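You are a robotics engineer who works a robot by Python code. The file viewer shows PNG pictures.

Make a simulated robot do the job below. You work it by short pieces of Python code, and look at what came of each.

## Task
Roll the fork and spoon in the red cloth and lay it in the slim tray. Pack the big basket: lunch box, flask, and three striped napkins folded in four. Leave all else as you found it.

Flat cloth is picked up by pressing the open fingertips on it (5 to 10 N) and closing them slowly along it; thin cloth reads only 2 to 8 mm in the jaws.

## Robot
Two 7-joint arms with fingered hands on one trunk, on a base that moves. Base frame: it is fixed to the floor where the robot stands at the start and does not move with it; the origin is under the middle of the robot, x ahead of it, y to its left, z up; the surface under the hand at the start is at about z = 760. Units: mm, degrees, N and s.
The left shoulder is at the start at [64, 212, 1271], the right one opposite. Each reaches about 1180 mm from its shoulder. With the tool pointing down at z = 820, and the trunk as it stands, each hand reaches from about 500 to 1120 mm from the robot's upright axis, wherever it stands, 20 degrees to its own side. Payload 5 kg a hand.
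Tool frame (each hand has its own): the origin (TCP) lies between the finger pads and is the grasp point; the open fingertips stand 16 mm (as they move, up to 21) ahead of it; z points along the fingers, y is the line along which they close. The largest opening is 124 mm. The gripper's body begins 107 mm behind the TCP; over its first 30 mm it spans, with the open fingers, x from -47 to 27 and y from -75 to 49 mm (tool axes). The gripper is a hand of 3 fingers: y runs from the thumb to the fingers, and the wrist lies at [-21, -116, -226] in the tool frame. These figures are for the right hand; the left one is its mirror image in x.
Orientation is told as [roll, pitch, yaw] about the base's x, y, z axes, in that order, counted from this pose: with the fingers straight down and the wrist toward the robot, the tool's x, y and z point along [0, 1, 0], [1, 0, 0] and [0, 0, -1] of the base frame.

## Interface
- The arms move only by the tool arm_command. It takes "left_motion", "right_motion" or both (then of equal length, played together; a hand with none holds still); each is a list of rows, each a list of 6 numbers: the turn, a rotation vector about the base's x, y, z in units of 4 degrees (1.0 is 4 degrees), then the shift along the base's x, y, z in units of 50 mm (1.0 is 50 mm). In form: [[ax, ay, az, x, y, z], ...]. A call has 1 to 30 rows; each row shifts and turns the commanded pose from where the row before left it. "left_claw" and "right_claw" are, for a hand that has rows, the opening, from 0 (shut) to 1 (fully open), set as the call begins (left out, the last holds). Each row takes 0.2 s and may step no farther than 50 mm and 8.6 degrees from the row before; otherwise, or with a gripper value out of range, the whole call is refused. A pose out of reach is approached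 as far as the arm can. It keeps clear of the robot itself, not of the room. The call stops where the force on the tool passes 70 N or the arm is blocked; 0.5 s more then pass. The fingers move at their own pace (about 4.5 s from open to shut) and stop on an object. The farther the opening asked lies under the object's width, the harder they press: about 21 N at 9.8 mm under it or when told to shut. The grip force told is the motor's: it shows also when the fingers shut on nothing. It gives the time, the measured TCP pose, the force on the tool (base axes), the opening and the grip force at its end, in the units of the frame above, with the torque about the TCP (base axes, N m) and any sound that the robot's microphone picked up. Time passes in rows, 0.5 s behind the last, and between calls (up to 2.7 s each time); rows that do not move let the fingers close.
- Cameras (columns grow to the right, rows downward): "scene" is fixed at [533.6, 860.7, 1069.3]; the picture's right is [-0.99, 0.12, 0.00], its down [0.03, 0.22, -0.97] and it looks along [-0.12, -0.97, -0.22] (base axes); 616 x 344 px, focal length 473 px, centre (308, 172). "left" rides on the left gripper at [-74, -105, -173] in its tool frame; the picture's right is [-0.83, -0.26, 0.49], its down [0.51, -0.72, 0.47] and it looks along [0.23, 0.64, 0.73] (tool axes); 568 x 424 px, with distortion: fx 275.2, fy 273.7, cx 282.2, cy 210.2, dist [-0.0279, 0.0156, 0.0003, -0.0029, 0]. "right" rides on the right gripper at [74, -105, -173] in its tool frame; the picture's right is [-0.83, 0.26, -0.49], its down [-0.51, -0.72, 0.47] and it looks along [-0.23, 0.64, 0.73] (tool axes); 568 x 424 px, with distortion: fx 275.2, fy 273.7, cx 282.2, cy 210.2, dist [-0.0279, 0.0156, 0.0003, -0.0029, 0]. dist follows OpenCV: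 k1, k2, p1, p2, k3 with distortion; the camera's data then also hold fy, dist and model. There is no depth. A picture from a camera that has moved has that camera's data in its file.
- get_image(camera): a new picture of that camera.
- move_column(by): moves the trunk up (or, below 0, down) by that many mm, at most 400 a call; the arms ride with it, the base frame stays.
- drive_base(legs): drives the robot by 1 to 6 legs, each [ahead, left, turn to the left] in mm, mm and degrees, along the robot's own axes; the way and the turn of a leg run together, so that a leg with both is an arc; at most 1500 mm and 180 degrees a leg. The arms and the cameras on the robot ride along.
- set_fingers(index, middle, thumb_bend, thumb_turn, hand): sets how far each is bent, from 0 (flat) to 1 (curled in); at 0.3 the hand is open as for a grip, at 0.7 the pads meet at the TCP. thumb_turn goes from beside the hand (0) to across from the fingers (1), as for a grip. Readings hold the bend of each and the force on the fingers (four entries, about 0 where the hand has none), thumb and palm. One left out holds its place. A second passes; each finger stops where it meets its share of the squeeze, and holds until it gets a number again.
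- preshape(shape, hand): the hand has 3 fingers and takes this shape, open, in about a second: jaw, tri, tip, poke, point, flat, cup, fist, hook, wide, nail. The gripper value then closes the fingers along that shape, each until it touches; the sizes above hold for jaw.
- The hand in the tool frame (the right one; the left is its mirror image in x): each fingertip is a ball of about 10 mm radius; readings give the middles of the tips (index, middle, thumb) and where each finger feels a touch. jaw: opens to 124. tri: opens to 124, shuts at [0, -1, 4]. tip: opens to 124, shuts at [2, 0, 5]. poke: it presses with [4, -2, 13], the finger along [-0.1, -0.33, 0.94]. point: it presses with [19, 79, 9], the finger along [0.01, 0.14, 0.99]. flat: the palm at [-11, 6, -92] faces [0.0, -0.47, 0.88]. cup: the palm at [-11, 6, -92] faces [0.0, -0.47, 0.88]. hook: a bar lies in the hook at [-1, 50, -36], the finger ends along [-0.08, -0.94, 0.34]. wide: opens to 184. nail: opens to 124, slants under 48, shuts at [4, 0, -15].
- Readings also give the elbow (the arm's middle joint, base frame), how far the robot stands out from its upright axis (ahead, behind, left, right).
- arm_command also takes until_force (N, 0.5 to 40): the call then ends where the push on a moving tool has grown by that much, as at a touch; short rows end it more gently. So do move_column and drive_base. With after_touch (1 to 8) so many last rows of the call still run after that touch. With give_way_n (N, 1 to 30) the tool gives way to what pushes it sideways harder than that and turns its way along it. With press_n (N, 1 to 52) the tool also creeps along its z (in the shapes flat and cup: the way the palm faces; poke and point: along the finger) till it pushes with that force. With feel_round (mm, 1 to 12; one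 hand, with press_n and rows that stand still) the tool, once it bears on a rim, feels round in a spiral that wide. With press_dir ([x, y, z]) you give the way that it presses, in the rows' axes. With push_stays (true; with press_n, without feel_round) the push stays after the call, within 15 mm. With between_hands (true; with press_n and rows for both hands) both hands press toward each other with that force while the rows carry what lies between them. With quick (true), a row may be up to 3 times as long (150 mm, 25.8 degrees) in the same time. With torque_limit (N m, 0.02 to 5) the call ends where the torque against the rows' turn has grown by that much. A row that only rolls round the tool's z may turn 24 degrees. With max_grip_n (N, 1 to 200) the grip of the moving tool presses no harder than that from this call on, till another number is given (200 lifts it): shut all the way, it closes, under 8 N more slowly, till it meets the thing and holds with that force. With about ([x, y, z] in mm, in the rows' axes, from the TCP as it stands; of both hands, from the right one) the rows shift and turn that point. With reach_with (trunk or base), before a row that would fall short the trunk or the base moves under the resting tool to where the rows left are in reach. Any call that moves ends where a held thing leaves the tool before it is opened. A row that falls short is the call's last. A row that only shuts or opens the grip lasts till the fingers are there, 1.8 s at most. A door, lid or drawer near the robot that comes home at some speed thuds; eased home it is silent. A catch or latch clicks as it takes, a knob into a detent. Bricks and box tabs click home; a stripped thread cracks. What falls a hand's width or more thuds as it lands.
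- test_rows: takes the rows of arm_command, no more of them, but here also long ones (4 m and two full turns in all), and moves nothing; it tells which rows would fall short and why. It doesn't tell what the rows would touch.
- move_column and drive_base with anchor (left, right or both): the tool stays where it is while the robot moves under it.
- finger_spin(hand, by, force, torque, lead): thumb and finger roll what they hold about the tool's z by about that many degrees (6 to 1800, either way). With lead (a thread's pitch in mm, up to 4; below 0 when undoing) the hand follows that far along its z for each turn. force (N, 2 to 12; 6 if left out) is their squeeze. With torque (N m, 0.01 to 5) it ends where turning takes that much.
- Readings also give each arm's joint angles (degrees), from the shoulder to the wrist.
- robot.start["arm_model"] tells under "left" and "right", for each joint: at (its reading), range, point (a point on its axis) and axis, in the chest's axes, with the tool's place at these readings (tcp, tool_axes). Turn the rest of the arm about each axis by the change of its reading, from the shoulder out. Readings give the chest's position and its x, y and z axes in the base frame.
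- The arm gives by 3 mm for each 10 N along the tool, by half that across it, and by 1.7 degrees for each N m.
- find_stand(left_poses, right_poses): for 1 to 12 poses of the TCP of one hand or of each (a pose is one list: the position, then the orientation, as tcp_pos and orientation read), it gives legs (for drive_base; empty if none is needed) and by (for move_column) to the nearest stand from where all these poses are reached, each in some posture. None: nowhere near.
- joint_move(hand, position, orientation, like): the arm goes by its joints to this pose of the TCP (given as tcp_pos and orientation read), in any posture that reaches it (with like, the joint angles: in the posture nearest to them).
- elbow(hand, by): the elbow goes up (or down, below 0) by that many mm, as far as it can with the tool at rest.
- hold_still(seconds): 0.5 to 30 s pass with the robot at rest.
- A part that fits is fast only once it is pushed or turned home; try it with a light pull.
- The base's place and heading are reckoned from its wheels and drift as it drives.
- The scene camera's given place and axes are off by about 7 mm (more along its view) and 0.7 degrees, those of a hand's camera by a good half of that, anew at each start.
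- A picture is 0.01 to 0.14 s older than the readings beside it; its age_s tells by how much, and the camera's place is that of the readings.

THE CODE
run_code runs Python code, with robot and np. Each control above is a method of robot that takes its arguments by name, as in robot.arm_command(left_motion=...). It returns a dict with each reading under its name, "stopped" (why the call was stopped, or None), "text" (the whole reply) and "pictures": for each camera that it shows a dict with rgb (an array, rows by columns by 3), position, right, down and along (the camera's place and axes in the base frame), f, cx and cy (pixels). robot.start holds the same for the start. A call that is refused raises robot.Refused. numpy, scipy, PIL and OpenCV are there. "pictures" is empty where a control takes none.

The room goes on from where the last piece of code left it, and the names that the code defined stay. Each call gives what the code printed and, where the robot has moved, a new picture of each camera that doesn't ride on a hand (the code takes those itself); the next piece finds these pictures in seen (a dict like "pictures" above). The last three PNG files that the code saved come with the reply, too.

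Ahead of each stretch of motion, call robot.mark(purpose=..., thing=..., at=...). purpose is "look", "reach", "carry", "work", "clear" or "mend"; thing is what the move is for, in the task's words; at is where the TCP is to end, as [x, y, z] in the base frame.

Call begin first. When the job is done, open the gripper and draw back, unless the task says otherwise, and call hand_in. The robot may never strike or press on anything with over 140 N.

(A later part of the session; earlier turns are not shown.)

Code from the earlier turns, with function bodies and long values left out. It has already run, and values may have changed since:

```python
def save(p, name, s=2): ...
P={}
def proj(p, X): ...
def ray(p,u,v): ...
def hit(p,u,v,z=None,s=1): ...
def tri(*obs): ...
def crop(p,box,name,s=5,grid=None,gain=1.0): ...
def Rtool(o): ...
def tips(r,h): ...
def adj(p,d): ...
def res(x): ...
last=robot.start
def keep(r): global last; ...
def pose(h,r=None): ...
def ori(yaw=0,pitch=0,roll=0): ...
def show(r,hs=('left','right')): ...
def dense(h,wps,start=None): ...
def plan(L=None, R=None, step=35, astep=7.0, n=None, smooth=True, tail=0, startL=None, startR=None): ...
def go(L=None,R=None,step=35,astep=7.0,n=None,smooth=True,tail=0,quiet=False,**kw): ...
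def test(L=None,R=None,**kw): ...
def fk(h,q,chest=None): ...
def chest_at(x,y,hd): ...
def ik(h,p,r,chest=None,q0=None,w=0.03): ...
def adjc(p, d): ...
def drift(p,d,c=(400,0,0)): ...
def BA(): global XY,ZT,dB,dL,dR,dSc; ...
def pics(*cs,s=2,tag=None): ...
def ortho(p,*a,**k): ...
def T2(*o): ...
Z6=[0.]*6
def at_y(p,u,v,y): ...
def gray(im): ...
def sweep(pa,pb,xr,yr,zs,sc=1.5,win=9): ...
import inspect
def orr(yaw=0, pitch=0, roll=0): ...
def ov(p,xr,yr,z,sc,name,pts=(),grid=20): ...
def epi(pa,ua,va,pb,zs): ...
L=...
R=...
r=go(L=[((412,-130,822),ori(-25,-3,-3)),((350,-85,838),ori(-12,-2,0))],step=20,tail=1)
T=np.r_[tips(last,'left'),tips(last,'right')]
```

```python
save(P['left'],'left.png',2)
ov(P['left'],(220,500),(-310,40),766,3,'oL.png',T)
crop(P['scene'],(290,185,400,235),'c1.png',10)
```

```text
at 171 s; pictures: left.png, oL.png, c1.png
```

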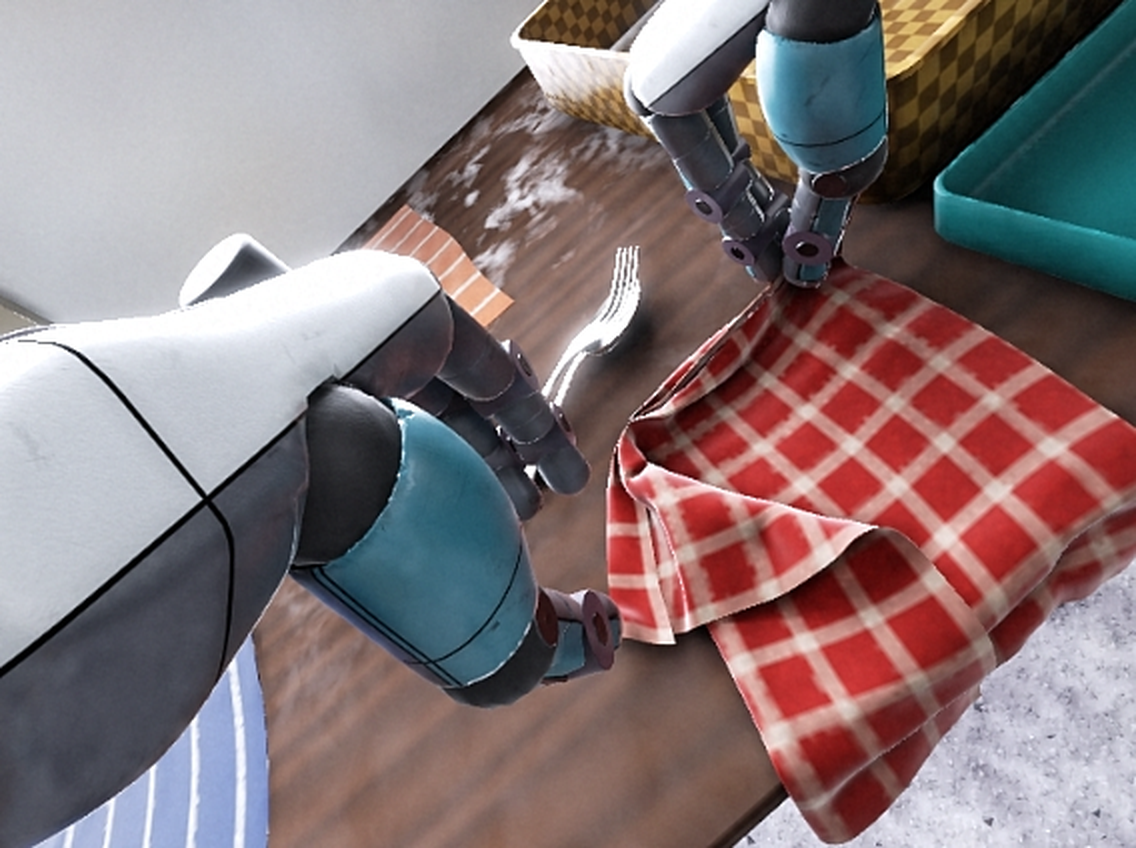

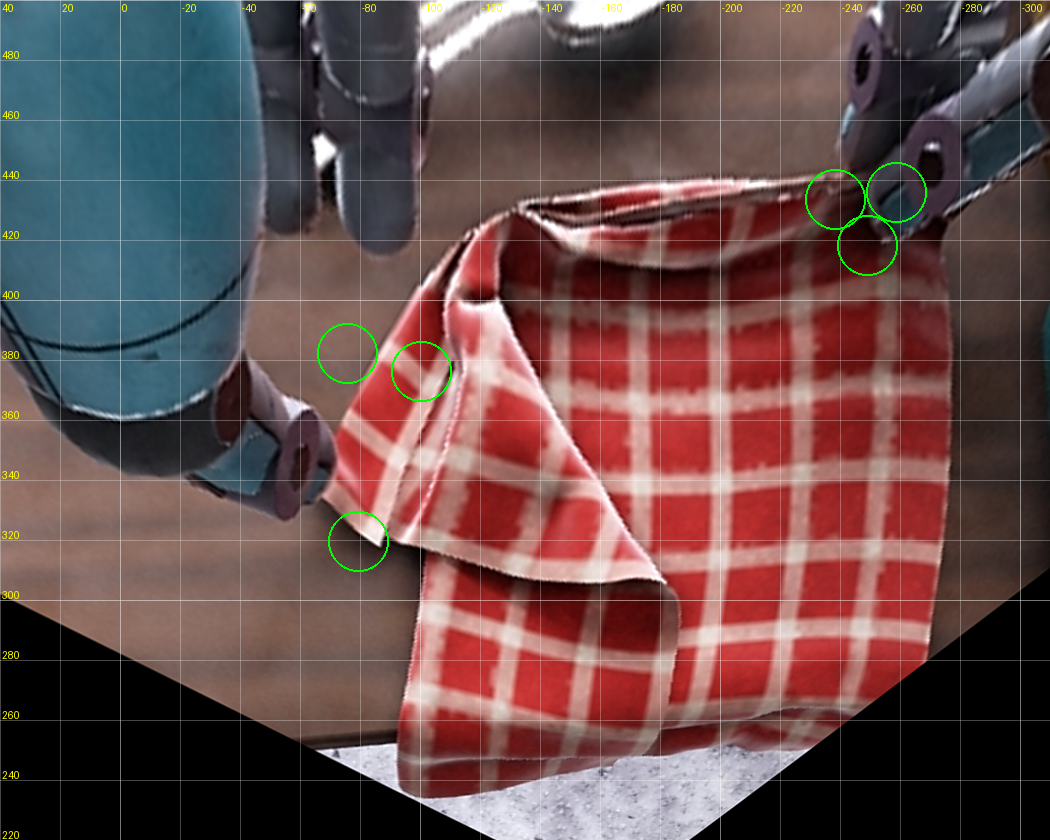

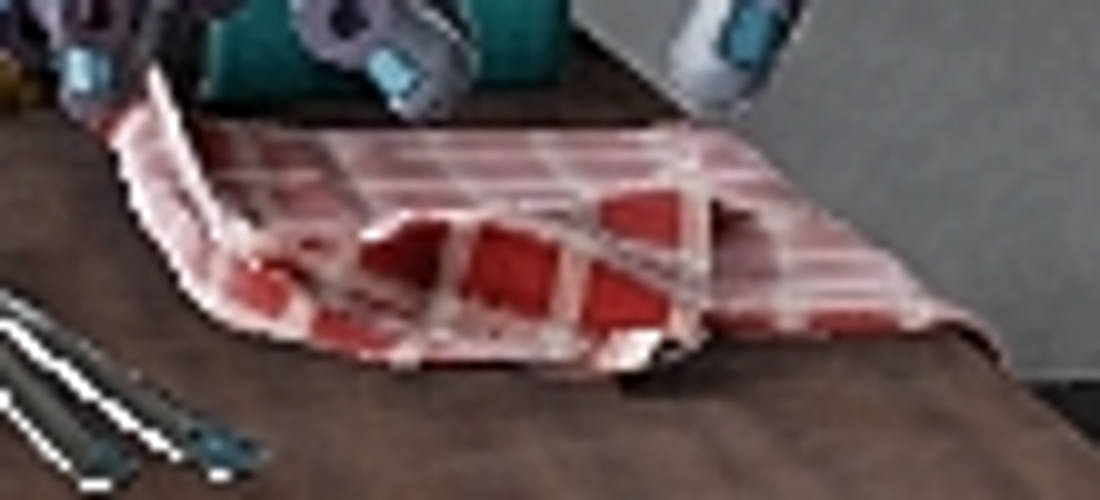

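```python
oL=ori(-17,-1.5,0)
robot.mark(purpose='mend',thing='red cloth',at=[339,-76,781])
r=go(L=[((341,-77,805),oL),((339,-76,782.5),oL)],step=[18,12],quiet=True)
r=keep(robot.arm_command(left_motion=[Z6]*2,press_n=8)); show(r,['left'])
r=keep(robot.arm_command(left_motion=[Z6]*8,left_claw=0,press_n=8)); show(r,['left'])
r=go(L=[(345,-70,810)],step=14,tail=2)
pics('left','scene',s=2)
```

```text
t 173.0 stopped: None base [-282.7, -84.6, 4.5]
  left [339.2, -76.1, 780.9] [0.0, -1.6, -16.9] F [-0.8, 0.3, 8.8] w 40.3 grip 0.0 ff [0.0, 0.0, 0.1, 0.1, 7.4, 0.1] 
     q [50.7, 23.8, -50.6, 114.2, 14.5, -78.6, 36.2] elb [-33.0, 315.0, 880.1]
t 177.1 stopped: None base [-282.7, -84.6, 4.5]
  left [339.3, -76.8, 780.7] [0.1, -1.8, -16.9] F [0.5, -1.5, 8.1] w 0.0 grip 20.6 ff [0.0, 0.0, 0.1, 0.1, 0.0, 0.1] 
     q [50.6, 23.8, -50.6, 114.2, 14.3, -78.5, 36.2] elb [-34.1, 314.0, 880.1]
t 178.3 stopped: None base [-282.7, -84.6, 4.5]
  left [344.6, -68.2, 806.5] [0.1, -1.7, -16.9] F [0.0, 0.0, -0.3] w 0.0 grip 21.0 ff [0.0, 0.1, 0.0, 0.0, 0.0, 0.1] 
     q [52.1, 24.1, -49.1, 115.7, 16.3, -81.0, 35.5] elb [-23.9, 318.0, 887.2]
at 179 s; pictures: scene, left.png, scene.png
```

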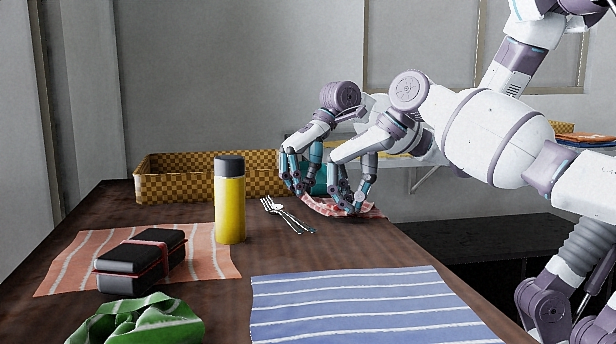

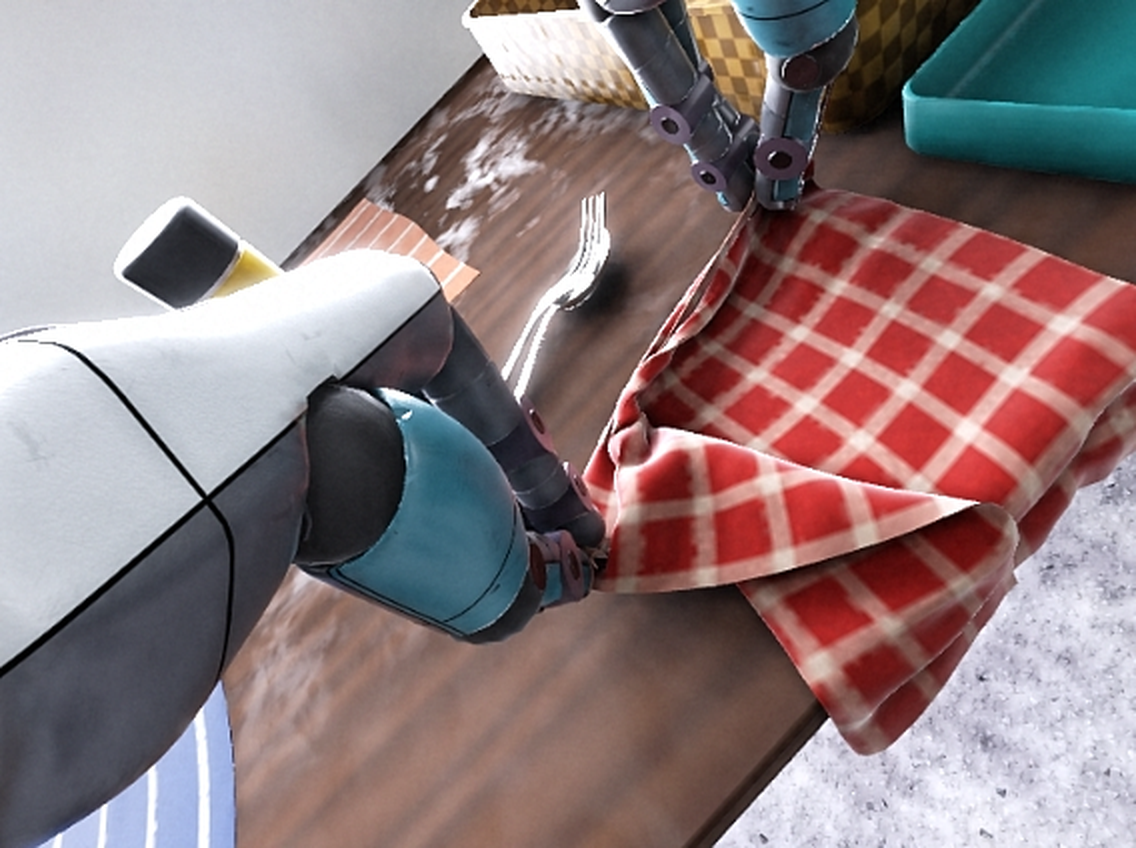

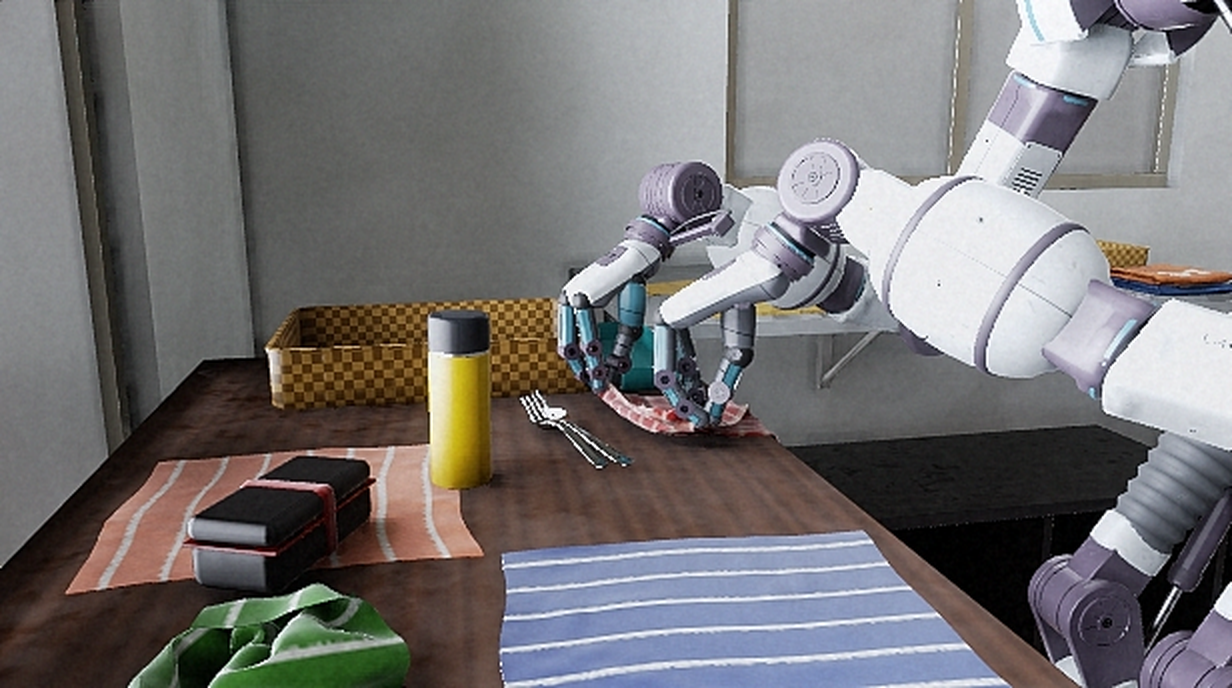

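```python
L=[((335,-40,860),ori(-35,-3,0)),((270,-30,915),ori(-50,-6,0)),((236,-34,880),ori(-55,-6,0)),((300,-38,825),ori(-55,-4,0)),((406,-44,794),ori(-55,-2,0))]
R=[((378,-238,856),ori(25,-4,4)),((292,-234,911),ori(35,-7,6)),((256,-238,876),ori(38,-7,6)),((320,-243,821),ori(35,-5,4)),((426,-249,790),ori(30,-3,4))]
r=test(L=L,R=R)
if 'every row is in reach' in r['text']:
    robot.mark(purpose='mend',thing='red cloth',at=[406,-44,794])
    r=go(L=L,R=R,step=[22,24,18,22,22],tail=1)
    pics('left','right','scene',s=2)
```

```text
11 rows: every row is in reach
left fingertips at the last pose, as now bent (base frame): [[403.0, -52.0, 789.0], [418.0, -36.0, 790.0], [404.0, -34.0, 791.0]]
right fingertips at the last pose, as now bent (base frame): [[429.0, -243.0, 785.0], [435.0, -263.0, 785.0], [416.0, -256.0, 785.0]]
t 186.2 stopped: None base [-282.8, -84.6, 4.5]
  left [406.3, -44.3, 794.5] [0.0, -1.9, -55.2] F [-0.3, -1.8, -0.3] w 0.0 grip 20.3 ff [0.1, 0.0, 0.0, 0.0, 0.1, 0.1] 
     q [62.4, 29.0, -50.5, 99.5, 54.4, -63.9, -11.0] elb [27.0, 360.0, 947.1]
  right [425.4, -248.5, 790.4] [3.9, -3.1, 30.4] F [-0.2, 1.1, -0.2] w 0.0 grip 21.6 ff [0.0, 0.1, 0.1, 0.0, 0.0, 0.0] 
     q [36.7, 22.7, -6.9, 107.2, 37.3, -76.5, -9.4] elb [-61.9, -462.0, 847.0]
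at 187 s; pictures: scene, left.png, right.png, scene.png
```

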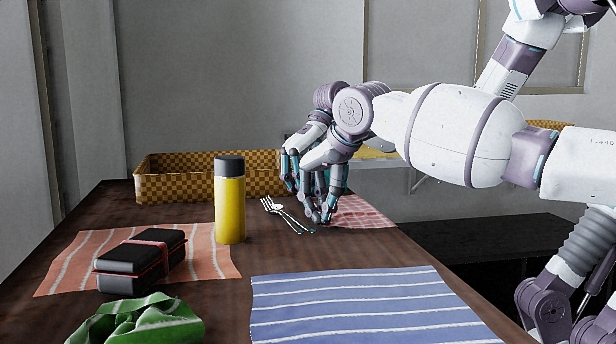

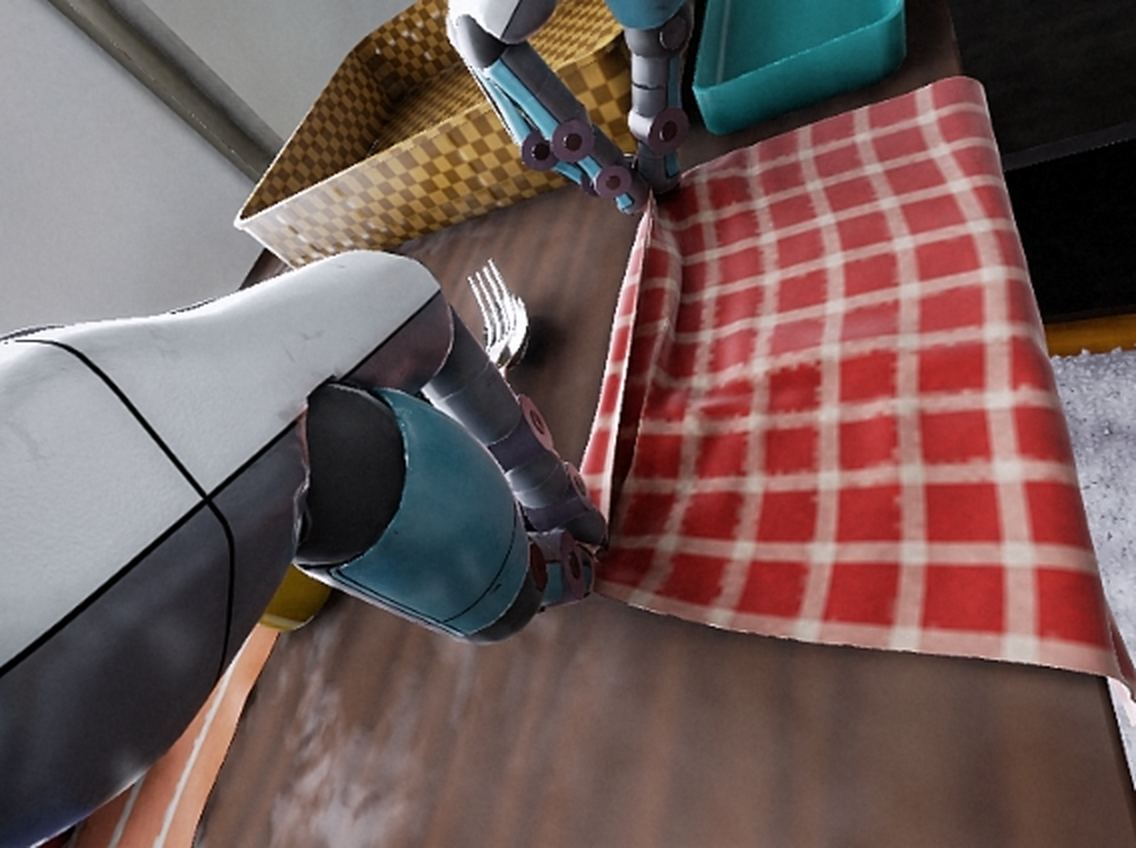

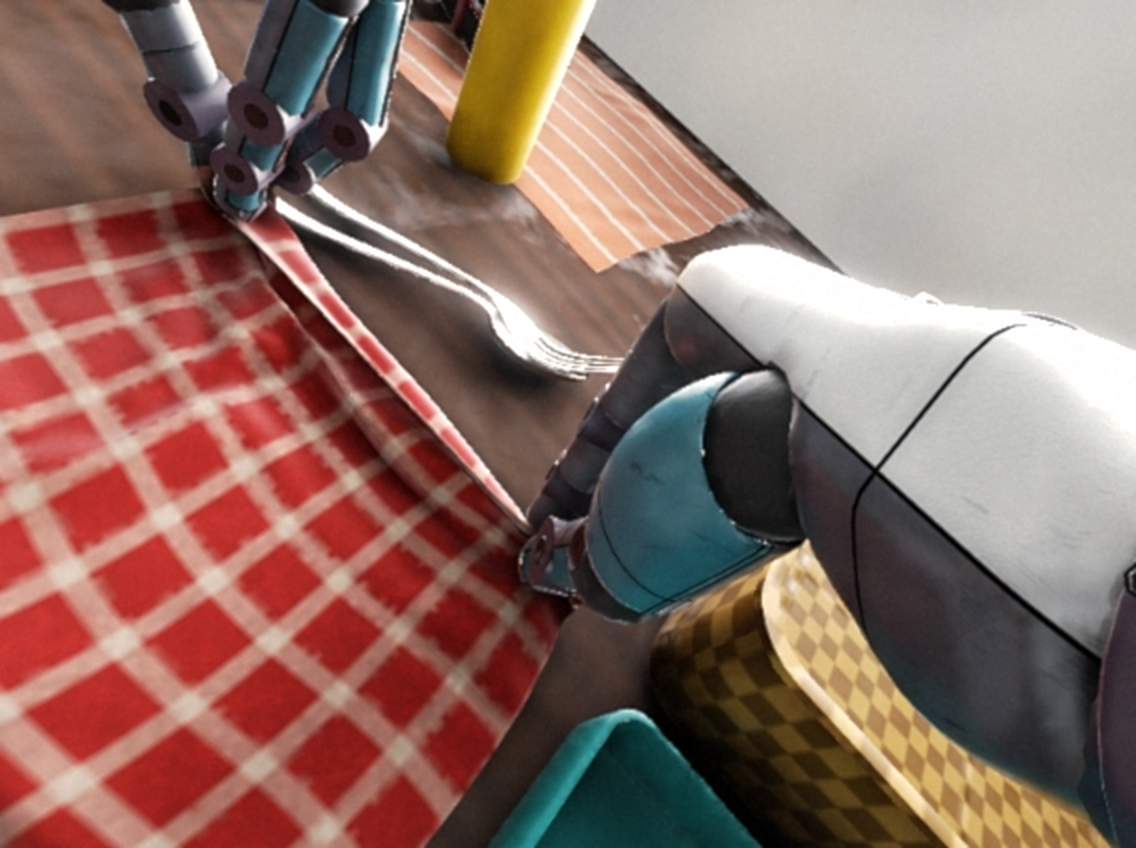

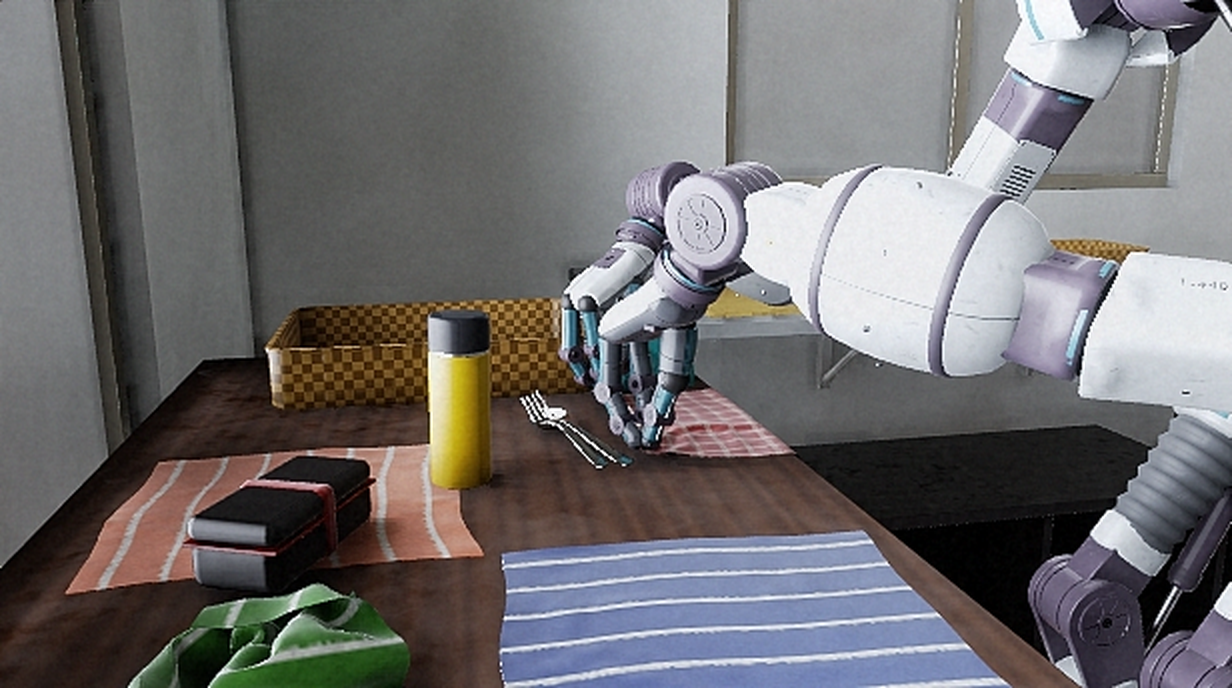

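```python
ov(P['right'],(230,540),(-310,40),764,3,'oR.png')
ov(P['left'],(230,540),(-310,40),764,3,'oL.png')
crop(P['scene'],(252,188,330,240),'c1.png',14,grid=10)
```

```text
at 187 s; pictures: oR.png, oL.png, c1.png
```

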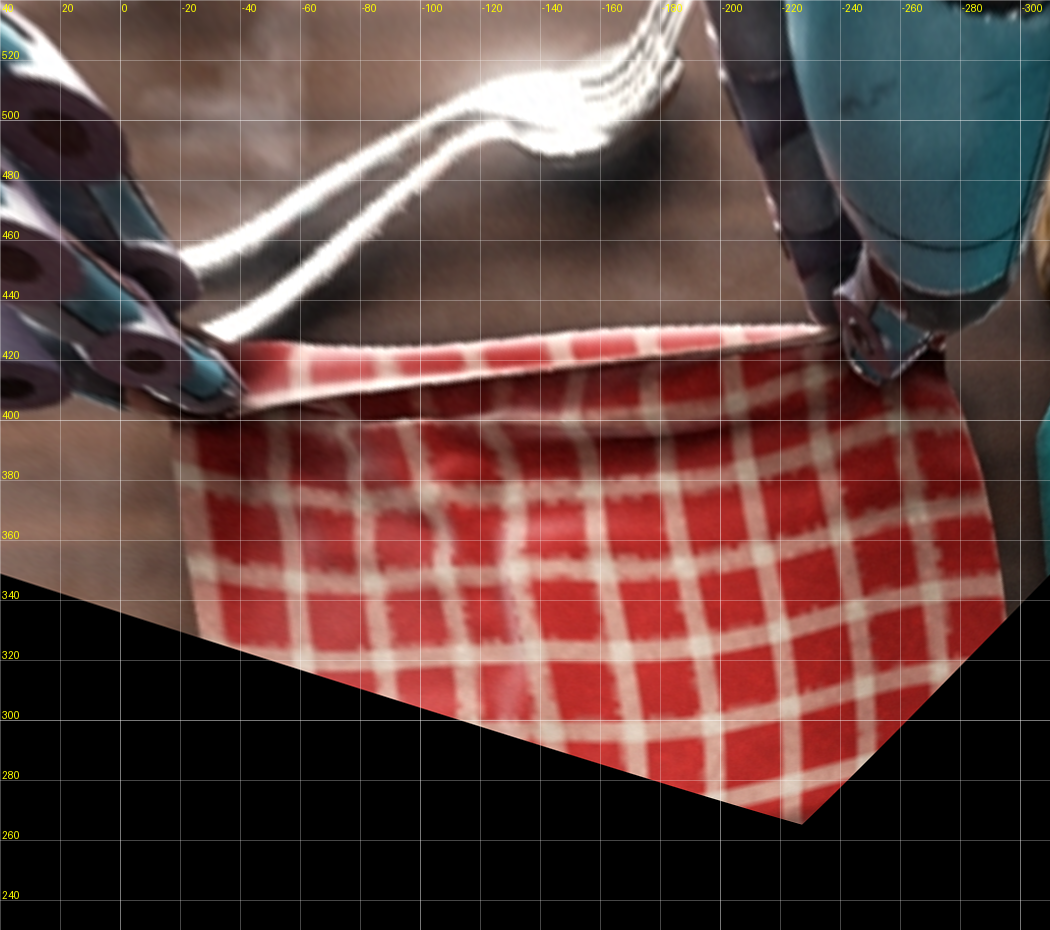

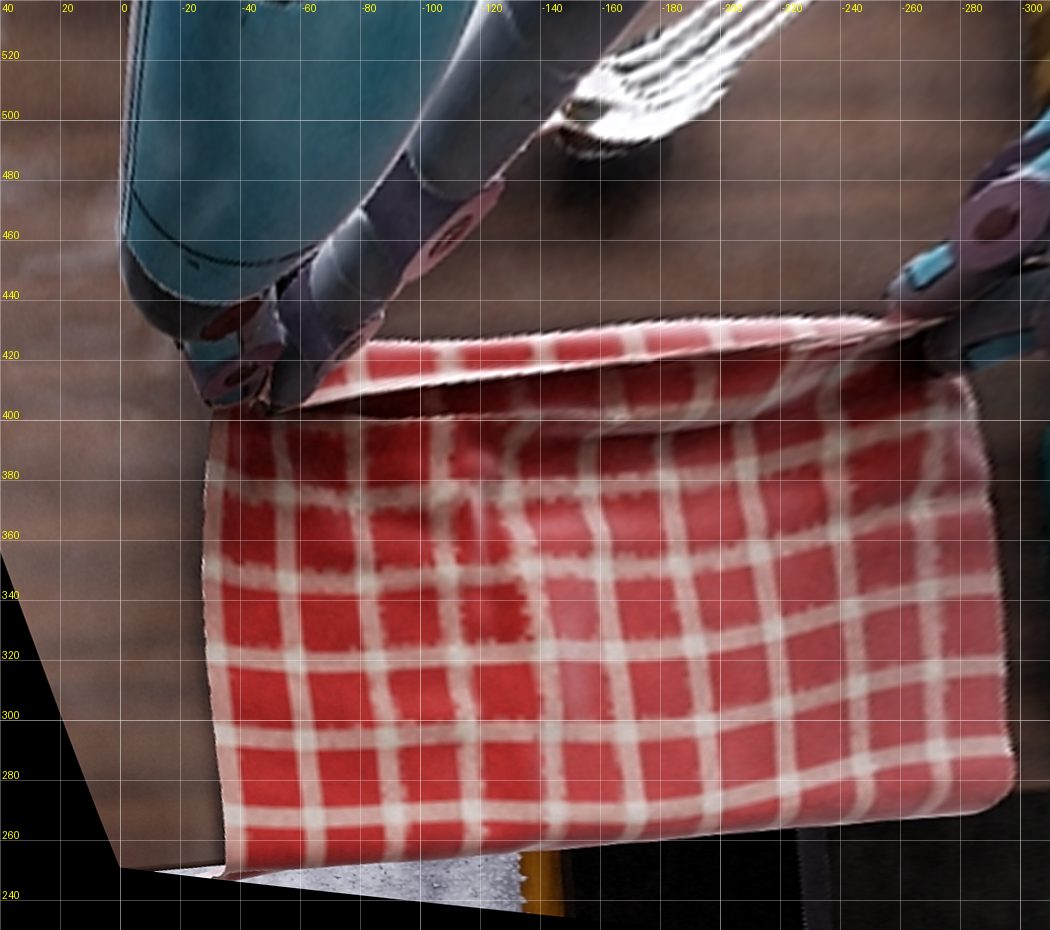

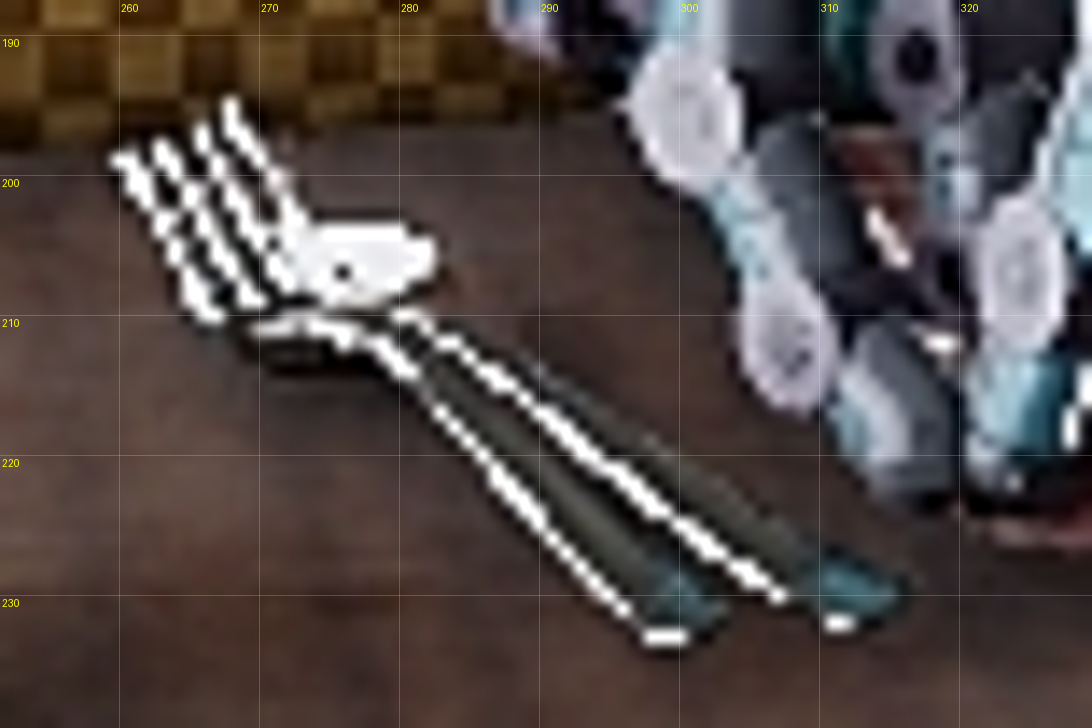

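```python
oLh=ori(-70,-25,0); oRc=ori(25,0,0)
test(L=[((404,-42,794),ori(-62,-14,0)),((403,-41,794),oLh),((403,-41,794),oLh)],R=[((430,-243,822),ori(29,-2,2)),((470,-135,830),oRc),((478,-108,757),oRc)])
robot.mark(purpose='reach',thing='fork and spoon',at=[478,-108,800])
r=keep(robot.arm_command(right_motion=[Z6]*2,right_claw=0.3))
r=go(L=[((405,-43,794),ori(-59,-8,0)),((403,-41,794),oLh)],R=[((430,-243,822),ori(29,-2,2)),((466,-140,832),oRc)],step=[16,26],astep=5,quiet=True)
r=keep(robot.preshape(shape='nail',hand='right'))
r=go(R=[((477,-110,800),oRc)],step=12,right_claw=0.27,tail=3); print(tips(r,'right').round(1)); show(r,['left'])
pics('left','right','scene',s=2)
```

```text
8 rows: every row is in reach
left fingertips at the last pose, as now bent (base frame): [[398.0, -49.0, 791.0], [418.0, -37.0, 790.0], [404.0, -32.0, 787.0]]
right fingertips at the last pose, as now bent (base frame): [[483.0, -103.0, 751.0], [486.0, -123.0, 752.0], [468.0, -115.0, 752.0]]
t 193.1 stopped: None base [-282.7, -84.6, 4.5]
  right [477.7, -110.1, 799.6] [0.0, 0.0, 24.9] F [-0.2, -0.7, 0.0] w 35.9 grip 0.1 ff [0.0, 0.0, 0.0, 0.0, 0.0, 0.1] 
     q [47.9, 12.8, -20.7, 99.8, 19.0, -80.0, 4.2] elb [19.9, -367.9, 855.0]
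[[ 500.3  -95.4  813. ]
 [ 480.  -123.4  856.7]
 [ 449.9 -119.3  815.9]]
t 193.1 stopped: None base [-282.7, -84.6, 4.5]
  left [402.8, -41.2, 794.3] [0.0, -25.1, -69.9] F [0.1, 0.2, -1.0] w 0.0 grip 20.4 ff [0.0, 0.0, 0.1, 0.1, 0.0, 0.1] 
     q [54.4, 32.1, -42.8, 94.8, 86.4, -49.0, -50.4] elb [-26.0, 381.1, 922.9]
at 193 s; pictures: scene, left.png, right.png, scene.png
```

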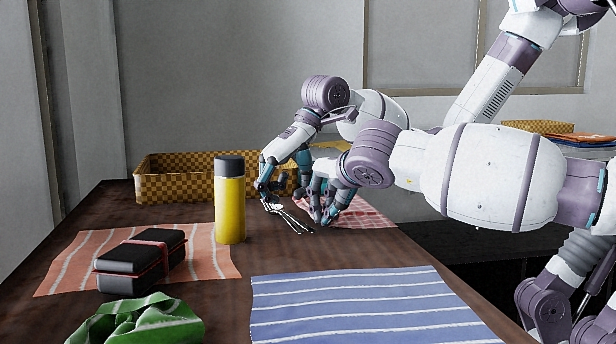

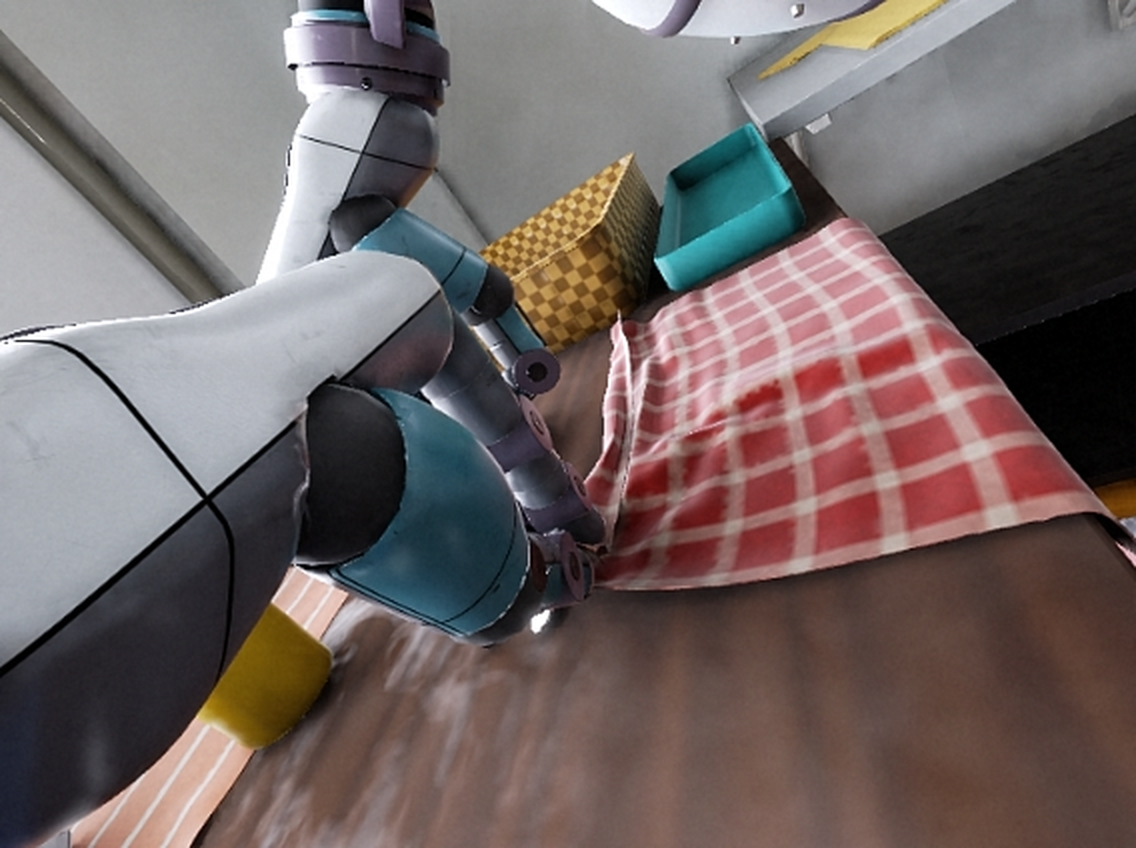

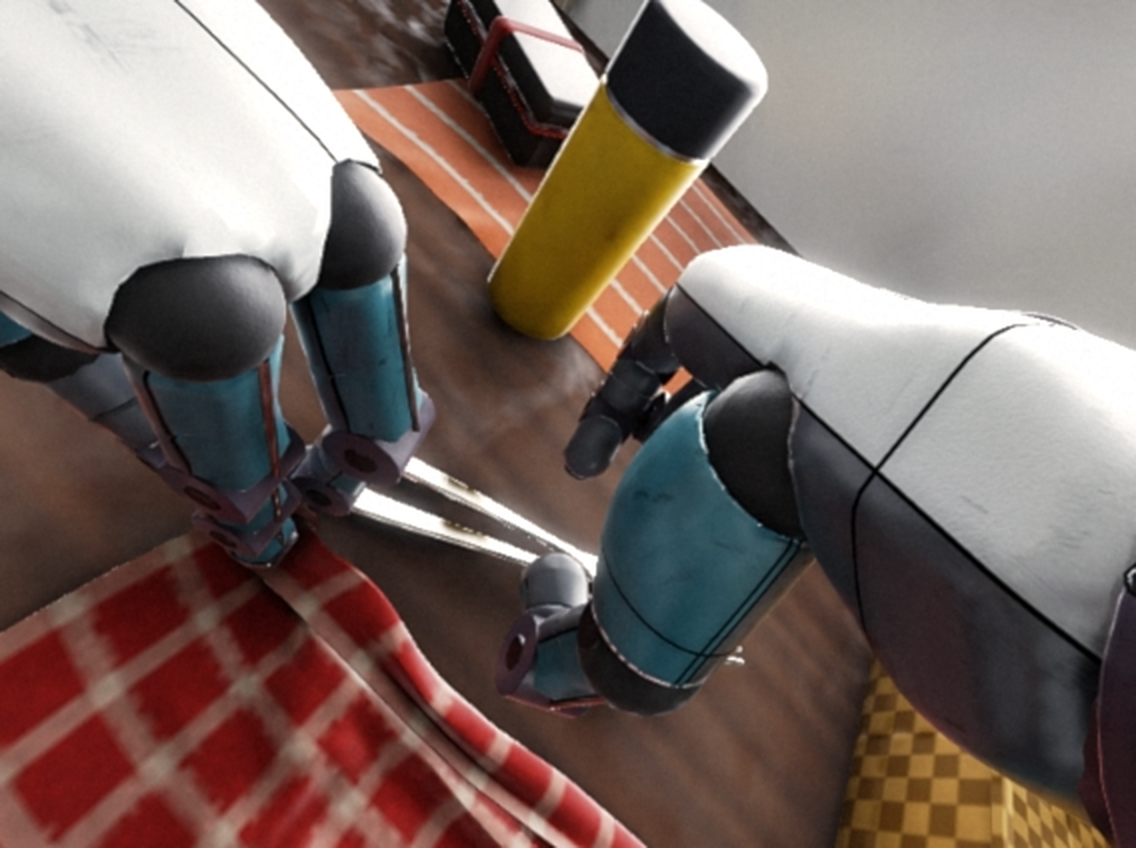

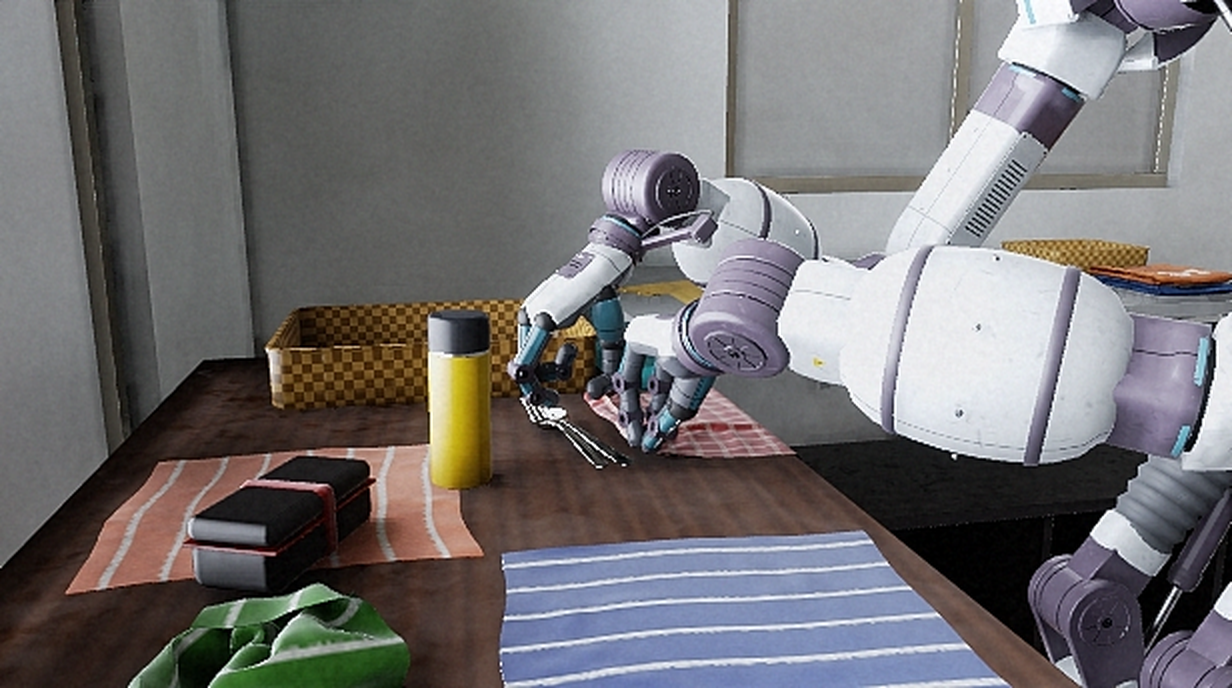

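```python
def line_pts(pa,pxs,pb,a,b):
    # points of pa (2x px) intersected with the plane through pb's image line a-b (1x px)
    n=np.cross(ray(pb,*a),ray(pb,*b)); o=np.array(pb['position'])
    out=[]
    for u,v in pxs:
        d=ray(pa,u/2-.25,v/2-.25); c=np.array(pa['position'])
        t=n@(o-c)/(n@d); out.append(c+t*d)
    return np.array(out)
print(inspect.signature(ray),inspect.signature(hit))
try:
    print('fork',line_pts(P['right'],[(430,474),(500,513),(560,546),(595,563)],P['scene'],(280,212.5),(299.5,230)).round(1))
    print('spoon',line_pts(P['right'],[(380,506),(450,530),(520,553)],P['scene'],(283,211),(311,229)).round(1))
except Exception as e: print(e)
T=tips(last,'right')[[0,2]]
ov(P['right'],(390,540),(-200,0),773,5,'oR.png',T,10)
```

```text
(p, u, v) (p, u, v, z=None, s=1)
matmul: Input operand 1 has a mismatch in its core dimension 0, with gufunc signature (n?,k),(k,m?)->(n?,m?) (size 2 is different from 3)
at 193 s; pictures: oR.png
```

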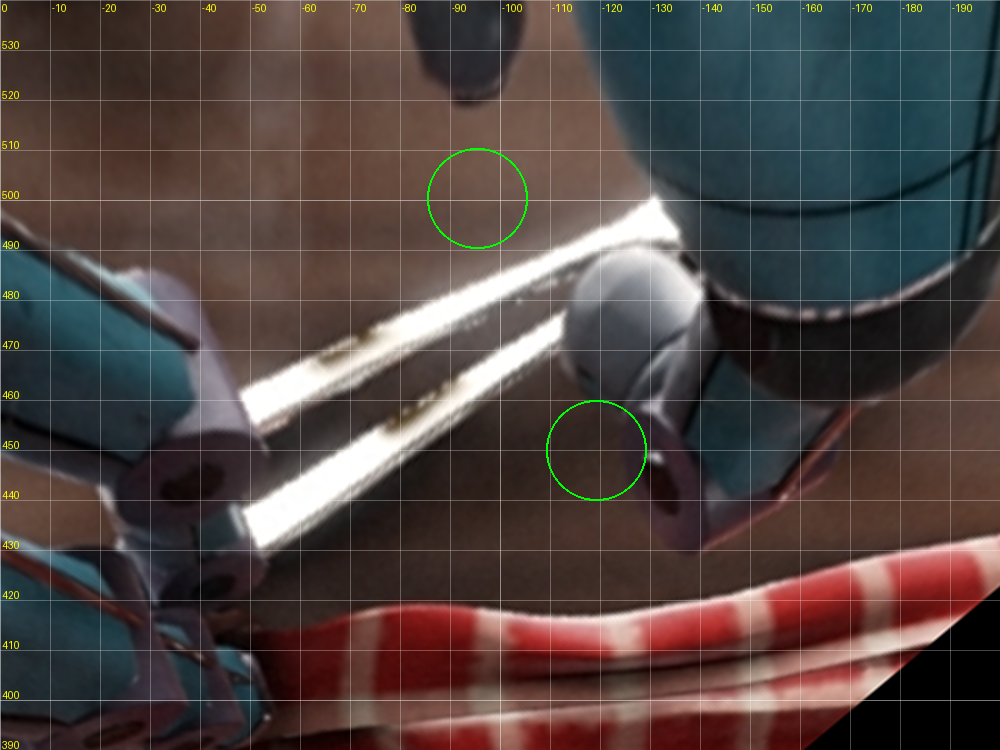

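```python
print(ray(P['scene'],280,212))
def rdir(p,u,v):
    q=ray(p,u,v)
    return np.array(q[1]) if len(q)==2 else np.array(q)
def line_pts(pa,pxs,pb,a,b):
    n=np.cross(rdir(pb,*a),rdir(pb,*b)); o=np.array(pb['position'])
    out=[]
    for u,v in pxs:
        d=rdir(pa,u/2,v/2); c=np.array(pa['position'])
        t=n@(o-c)/(n@d); out.append(c+t*d)
    return np.array(out)
print('fork',line_pts(P['right'],[(430,474),(500,513),(560,546),(595,563)],P['scene'],(280.5,212.5),(300,230)).round(1))
print('spoon',line_pts(P['right'],[(380,506),(450,530),(520,553)],P['scene'],(283.5,211.5),(311.5,229)).round(1))
```

```text
(array([ 548.68802272,  859.1499054 , 1073.24689306]), array([-0.05796406, -0.95556331, -0.28903102]))
fork [[ 465.2  -57.   768.6]
 [ 476.8  -88.1  772.5]
 [ 487.1 -115.3  776. ]
 [ 493.6 -130.7  778.6]]
spoon [[ 441.1  -56.2  766. ]
 [ 455.7  -80.6  769.9]
 [ 471.1 -106.   774.1]]
at 193 s; pictures: none, as the robot has not moved
```

```python
robot.mark(purpose='reach',thing='fork and spoon',at=[476,-103,756])
r=go(R=[((476,-103,762),oRc)],step=14,quiet=True)
r=keep(robot.arm_command(right_motion=[[0,0,0,0,0,-0.04]]*5,until_force=2.5)); show(r,['right'])
r=keep(robot.arm_command(right_motion=[Z6]*8,right_claw=0,max_grip_n=8,press_n=3)); show(r,['right'])
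pics('right','scene',s=2)
```

```text
t 195.8 stopped: stopped in row 5 (right hand): the force on the tool changed by as much as was asked; the commanded pose now lies on the row's line, as far along as the tool got base [-282.7, -84.6, 4.5]
  right [476.5, -102.2, 756.2] [0.0, 0.0, 24.9] F [0.5, 0.0, 1.9] w 33.3 grip 0.0 ff [1.9, 0.0, 0.0, 0.1, 0.0, 0.0] 
     q [46.0, 12.2, -21.6, 96.7, 17.6, -75.1, 3.8] elb [4.9, -364.0, 847.0]
t 200.2 stopped: None base [-282.7, -84.6, 4.5]
  right [476.0, -103.2, 754.3] [0.1, 0.0, 24.9] F [0.8, -1.2, 1.7] w 0.0 grip 7.9 ff [0.0, 0.1, 0.0, 0.0, 0.0, 0.0] 
     q [45.8, 12.2, -21.6, 96.6, 17.7, -75.0, 3.8] elb [4.0, -364.1, 846.0]
at 200 s; pictures: scene, right.png, scene.png
```

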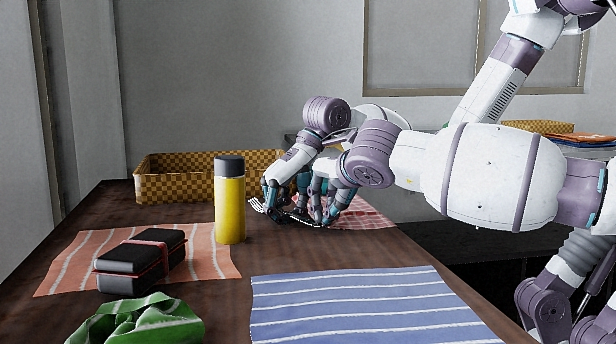

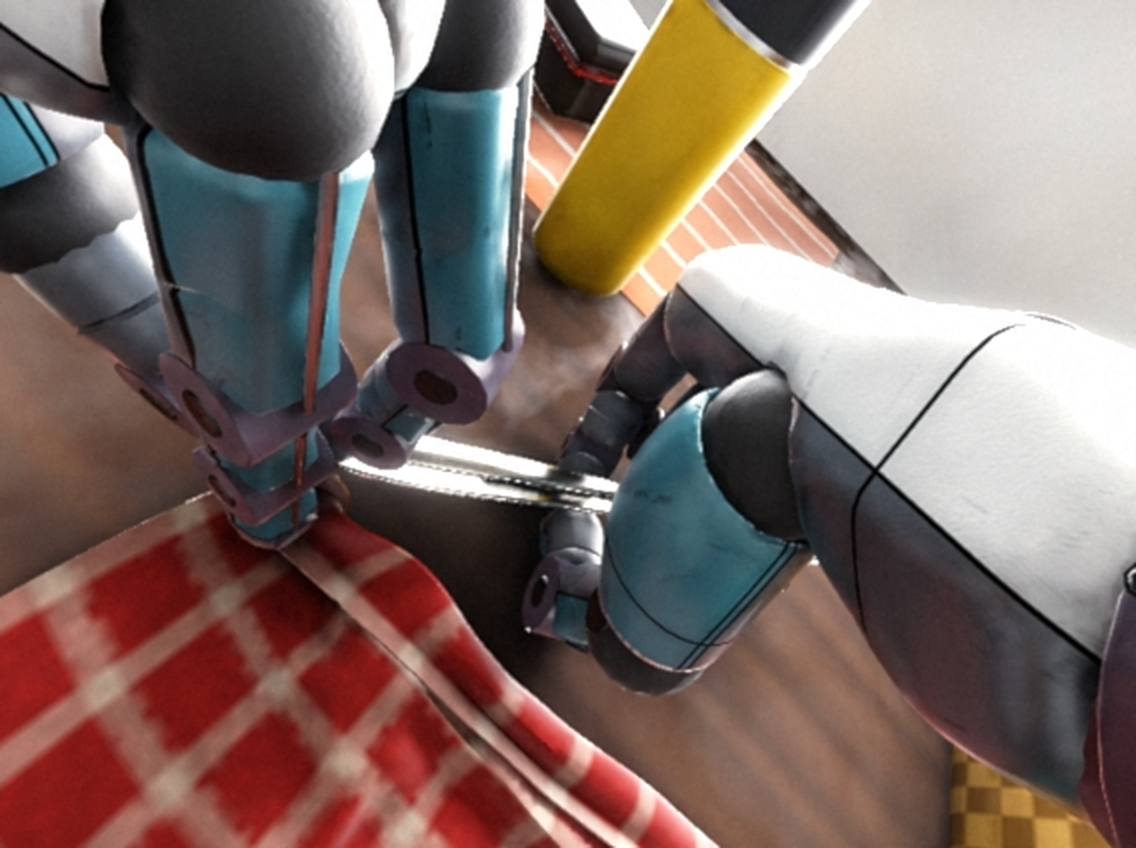

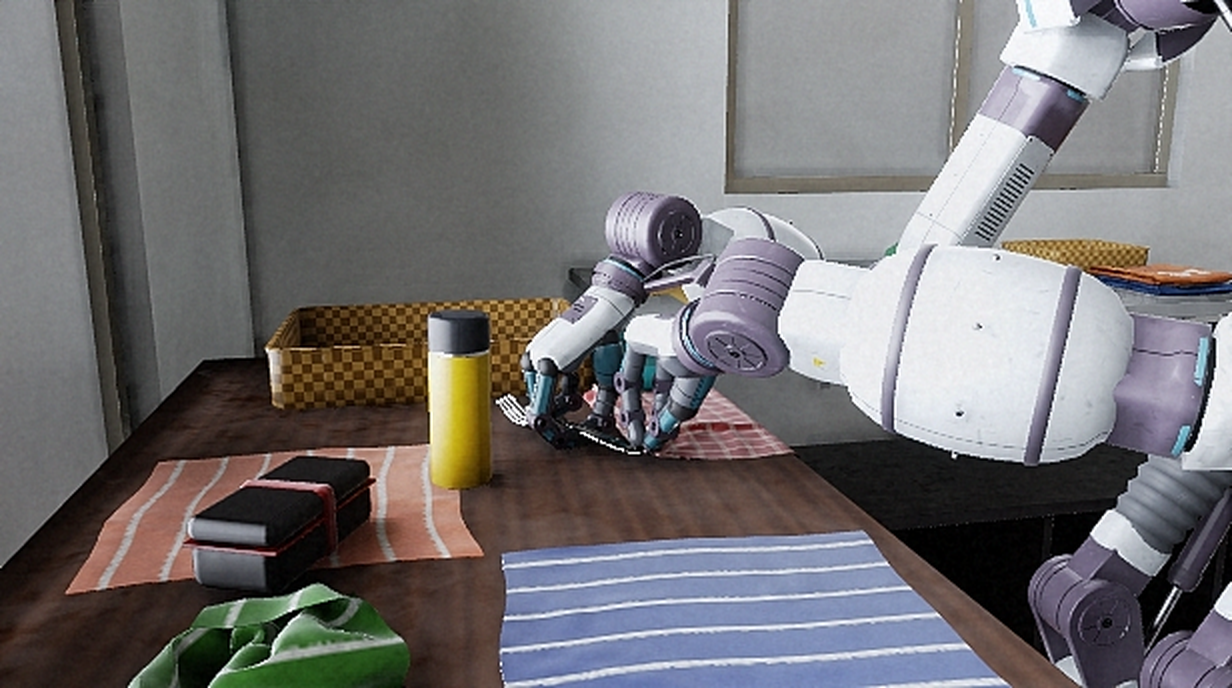

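```python
robot.mark(purpose='mend',thing='fork and spoon',at=[476,-103,760])
r=keep(robot.arm_command(right_motion=[Z6,Z6,[0,0,0,0,0,0.06],[0,0,0,0,0,0.06],Z6],right_claw=0.21)); show(r,['right']); print(tips(r,'right').round(1))
pics('right','scene',s=2)
T=tips(last,'right')[[0,2]]
ov(P['right'],(390,540),(-200,0),773,5,'oR.png',T,10)
crop(P['scene'],(242,185,330,240),'c1.png',13,grid=10,gain=1.4)
```

```text
t 202.2 stopped: None base [-282.7, -84.6, 4.5]
  right [475.3, -102.7, 759.1] [0.0, 0.1, 24.9] F [0.6, -0.2, -0.1] w 25.7 grip 0.0 ff [0.0, 0.0, 0.0, 0.0, 0.0, 0.1] 
     q [46.0, 12.2, -21.6, 97.1, 17.7, -75.6, 3.9] elb [6.0, -364.0, 846.9]
[[ 494.7  -88.9  773.5]
 [ 477.7 -114.8  815.8]
 [ 452.4 -110.9  776.3]]
at 203 s; pictures: scene, scene.png, oR.png, c1.png
```

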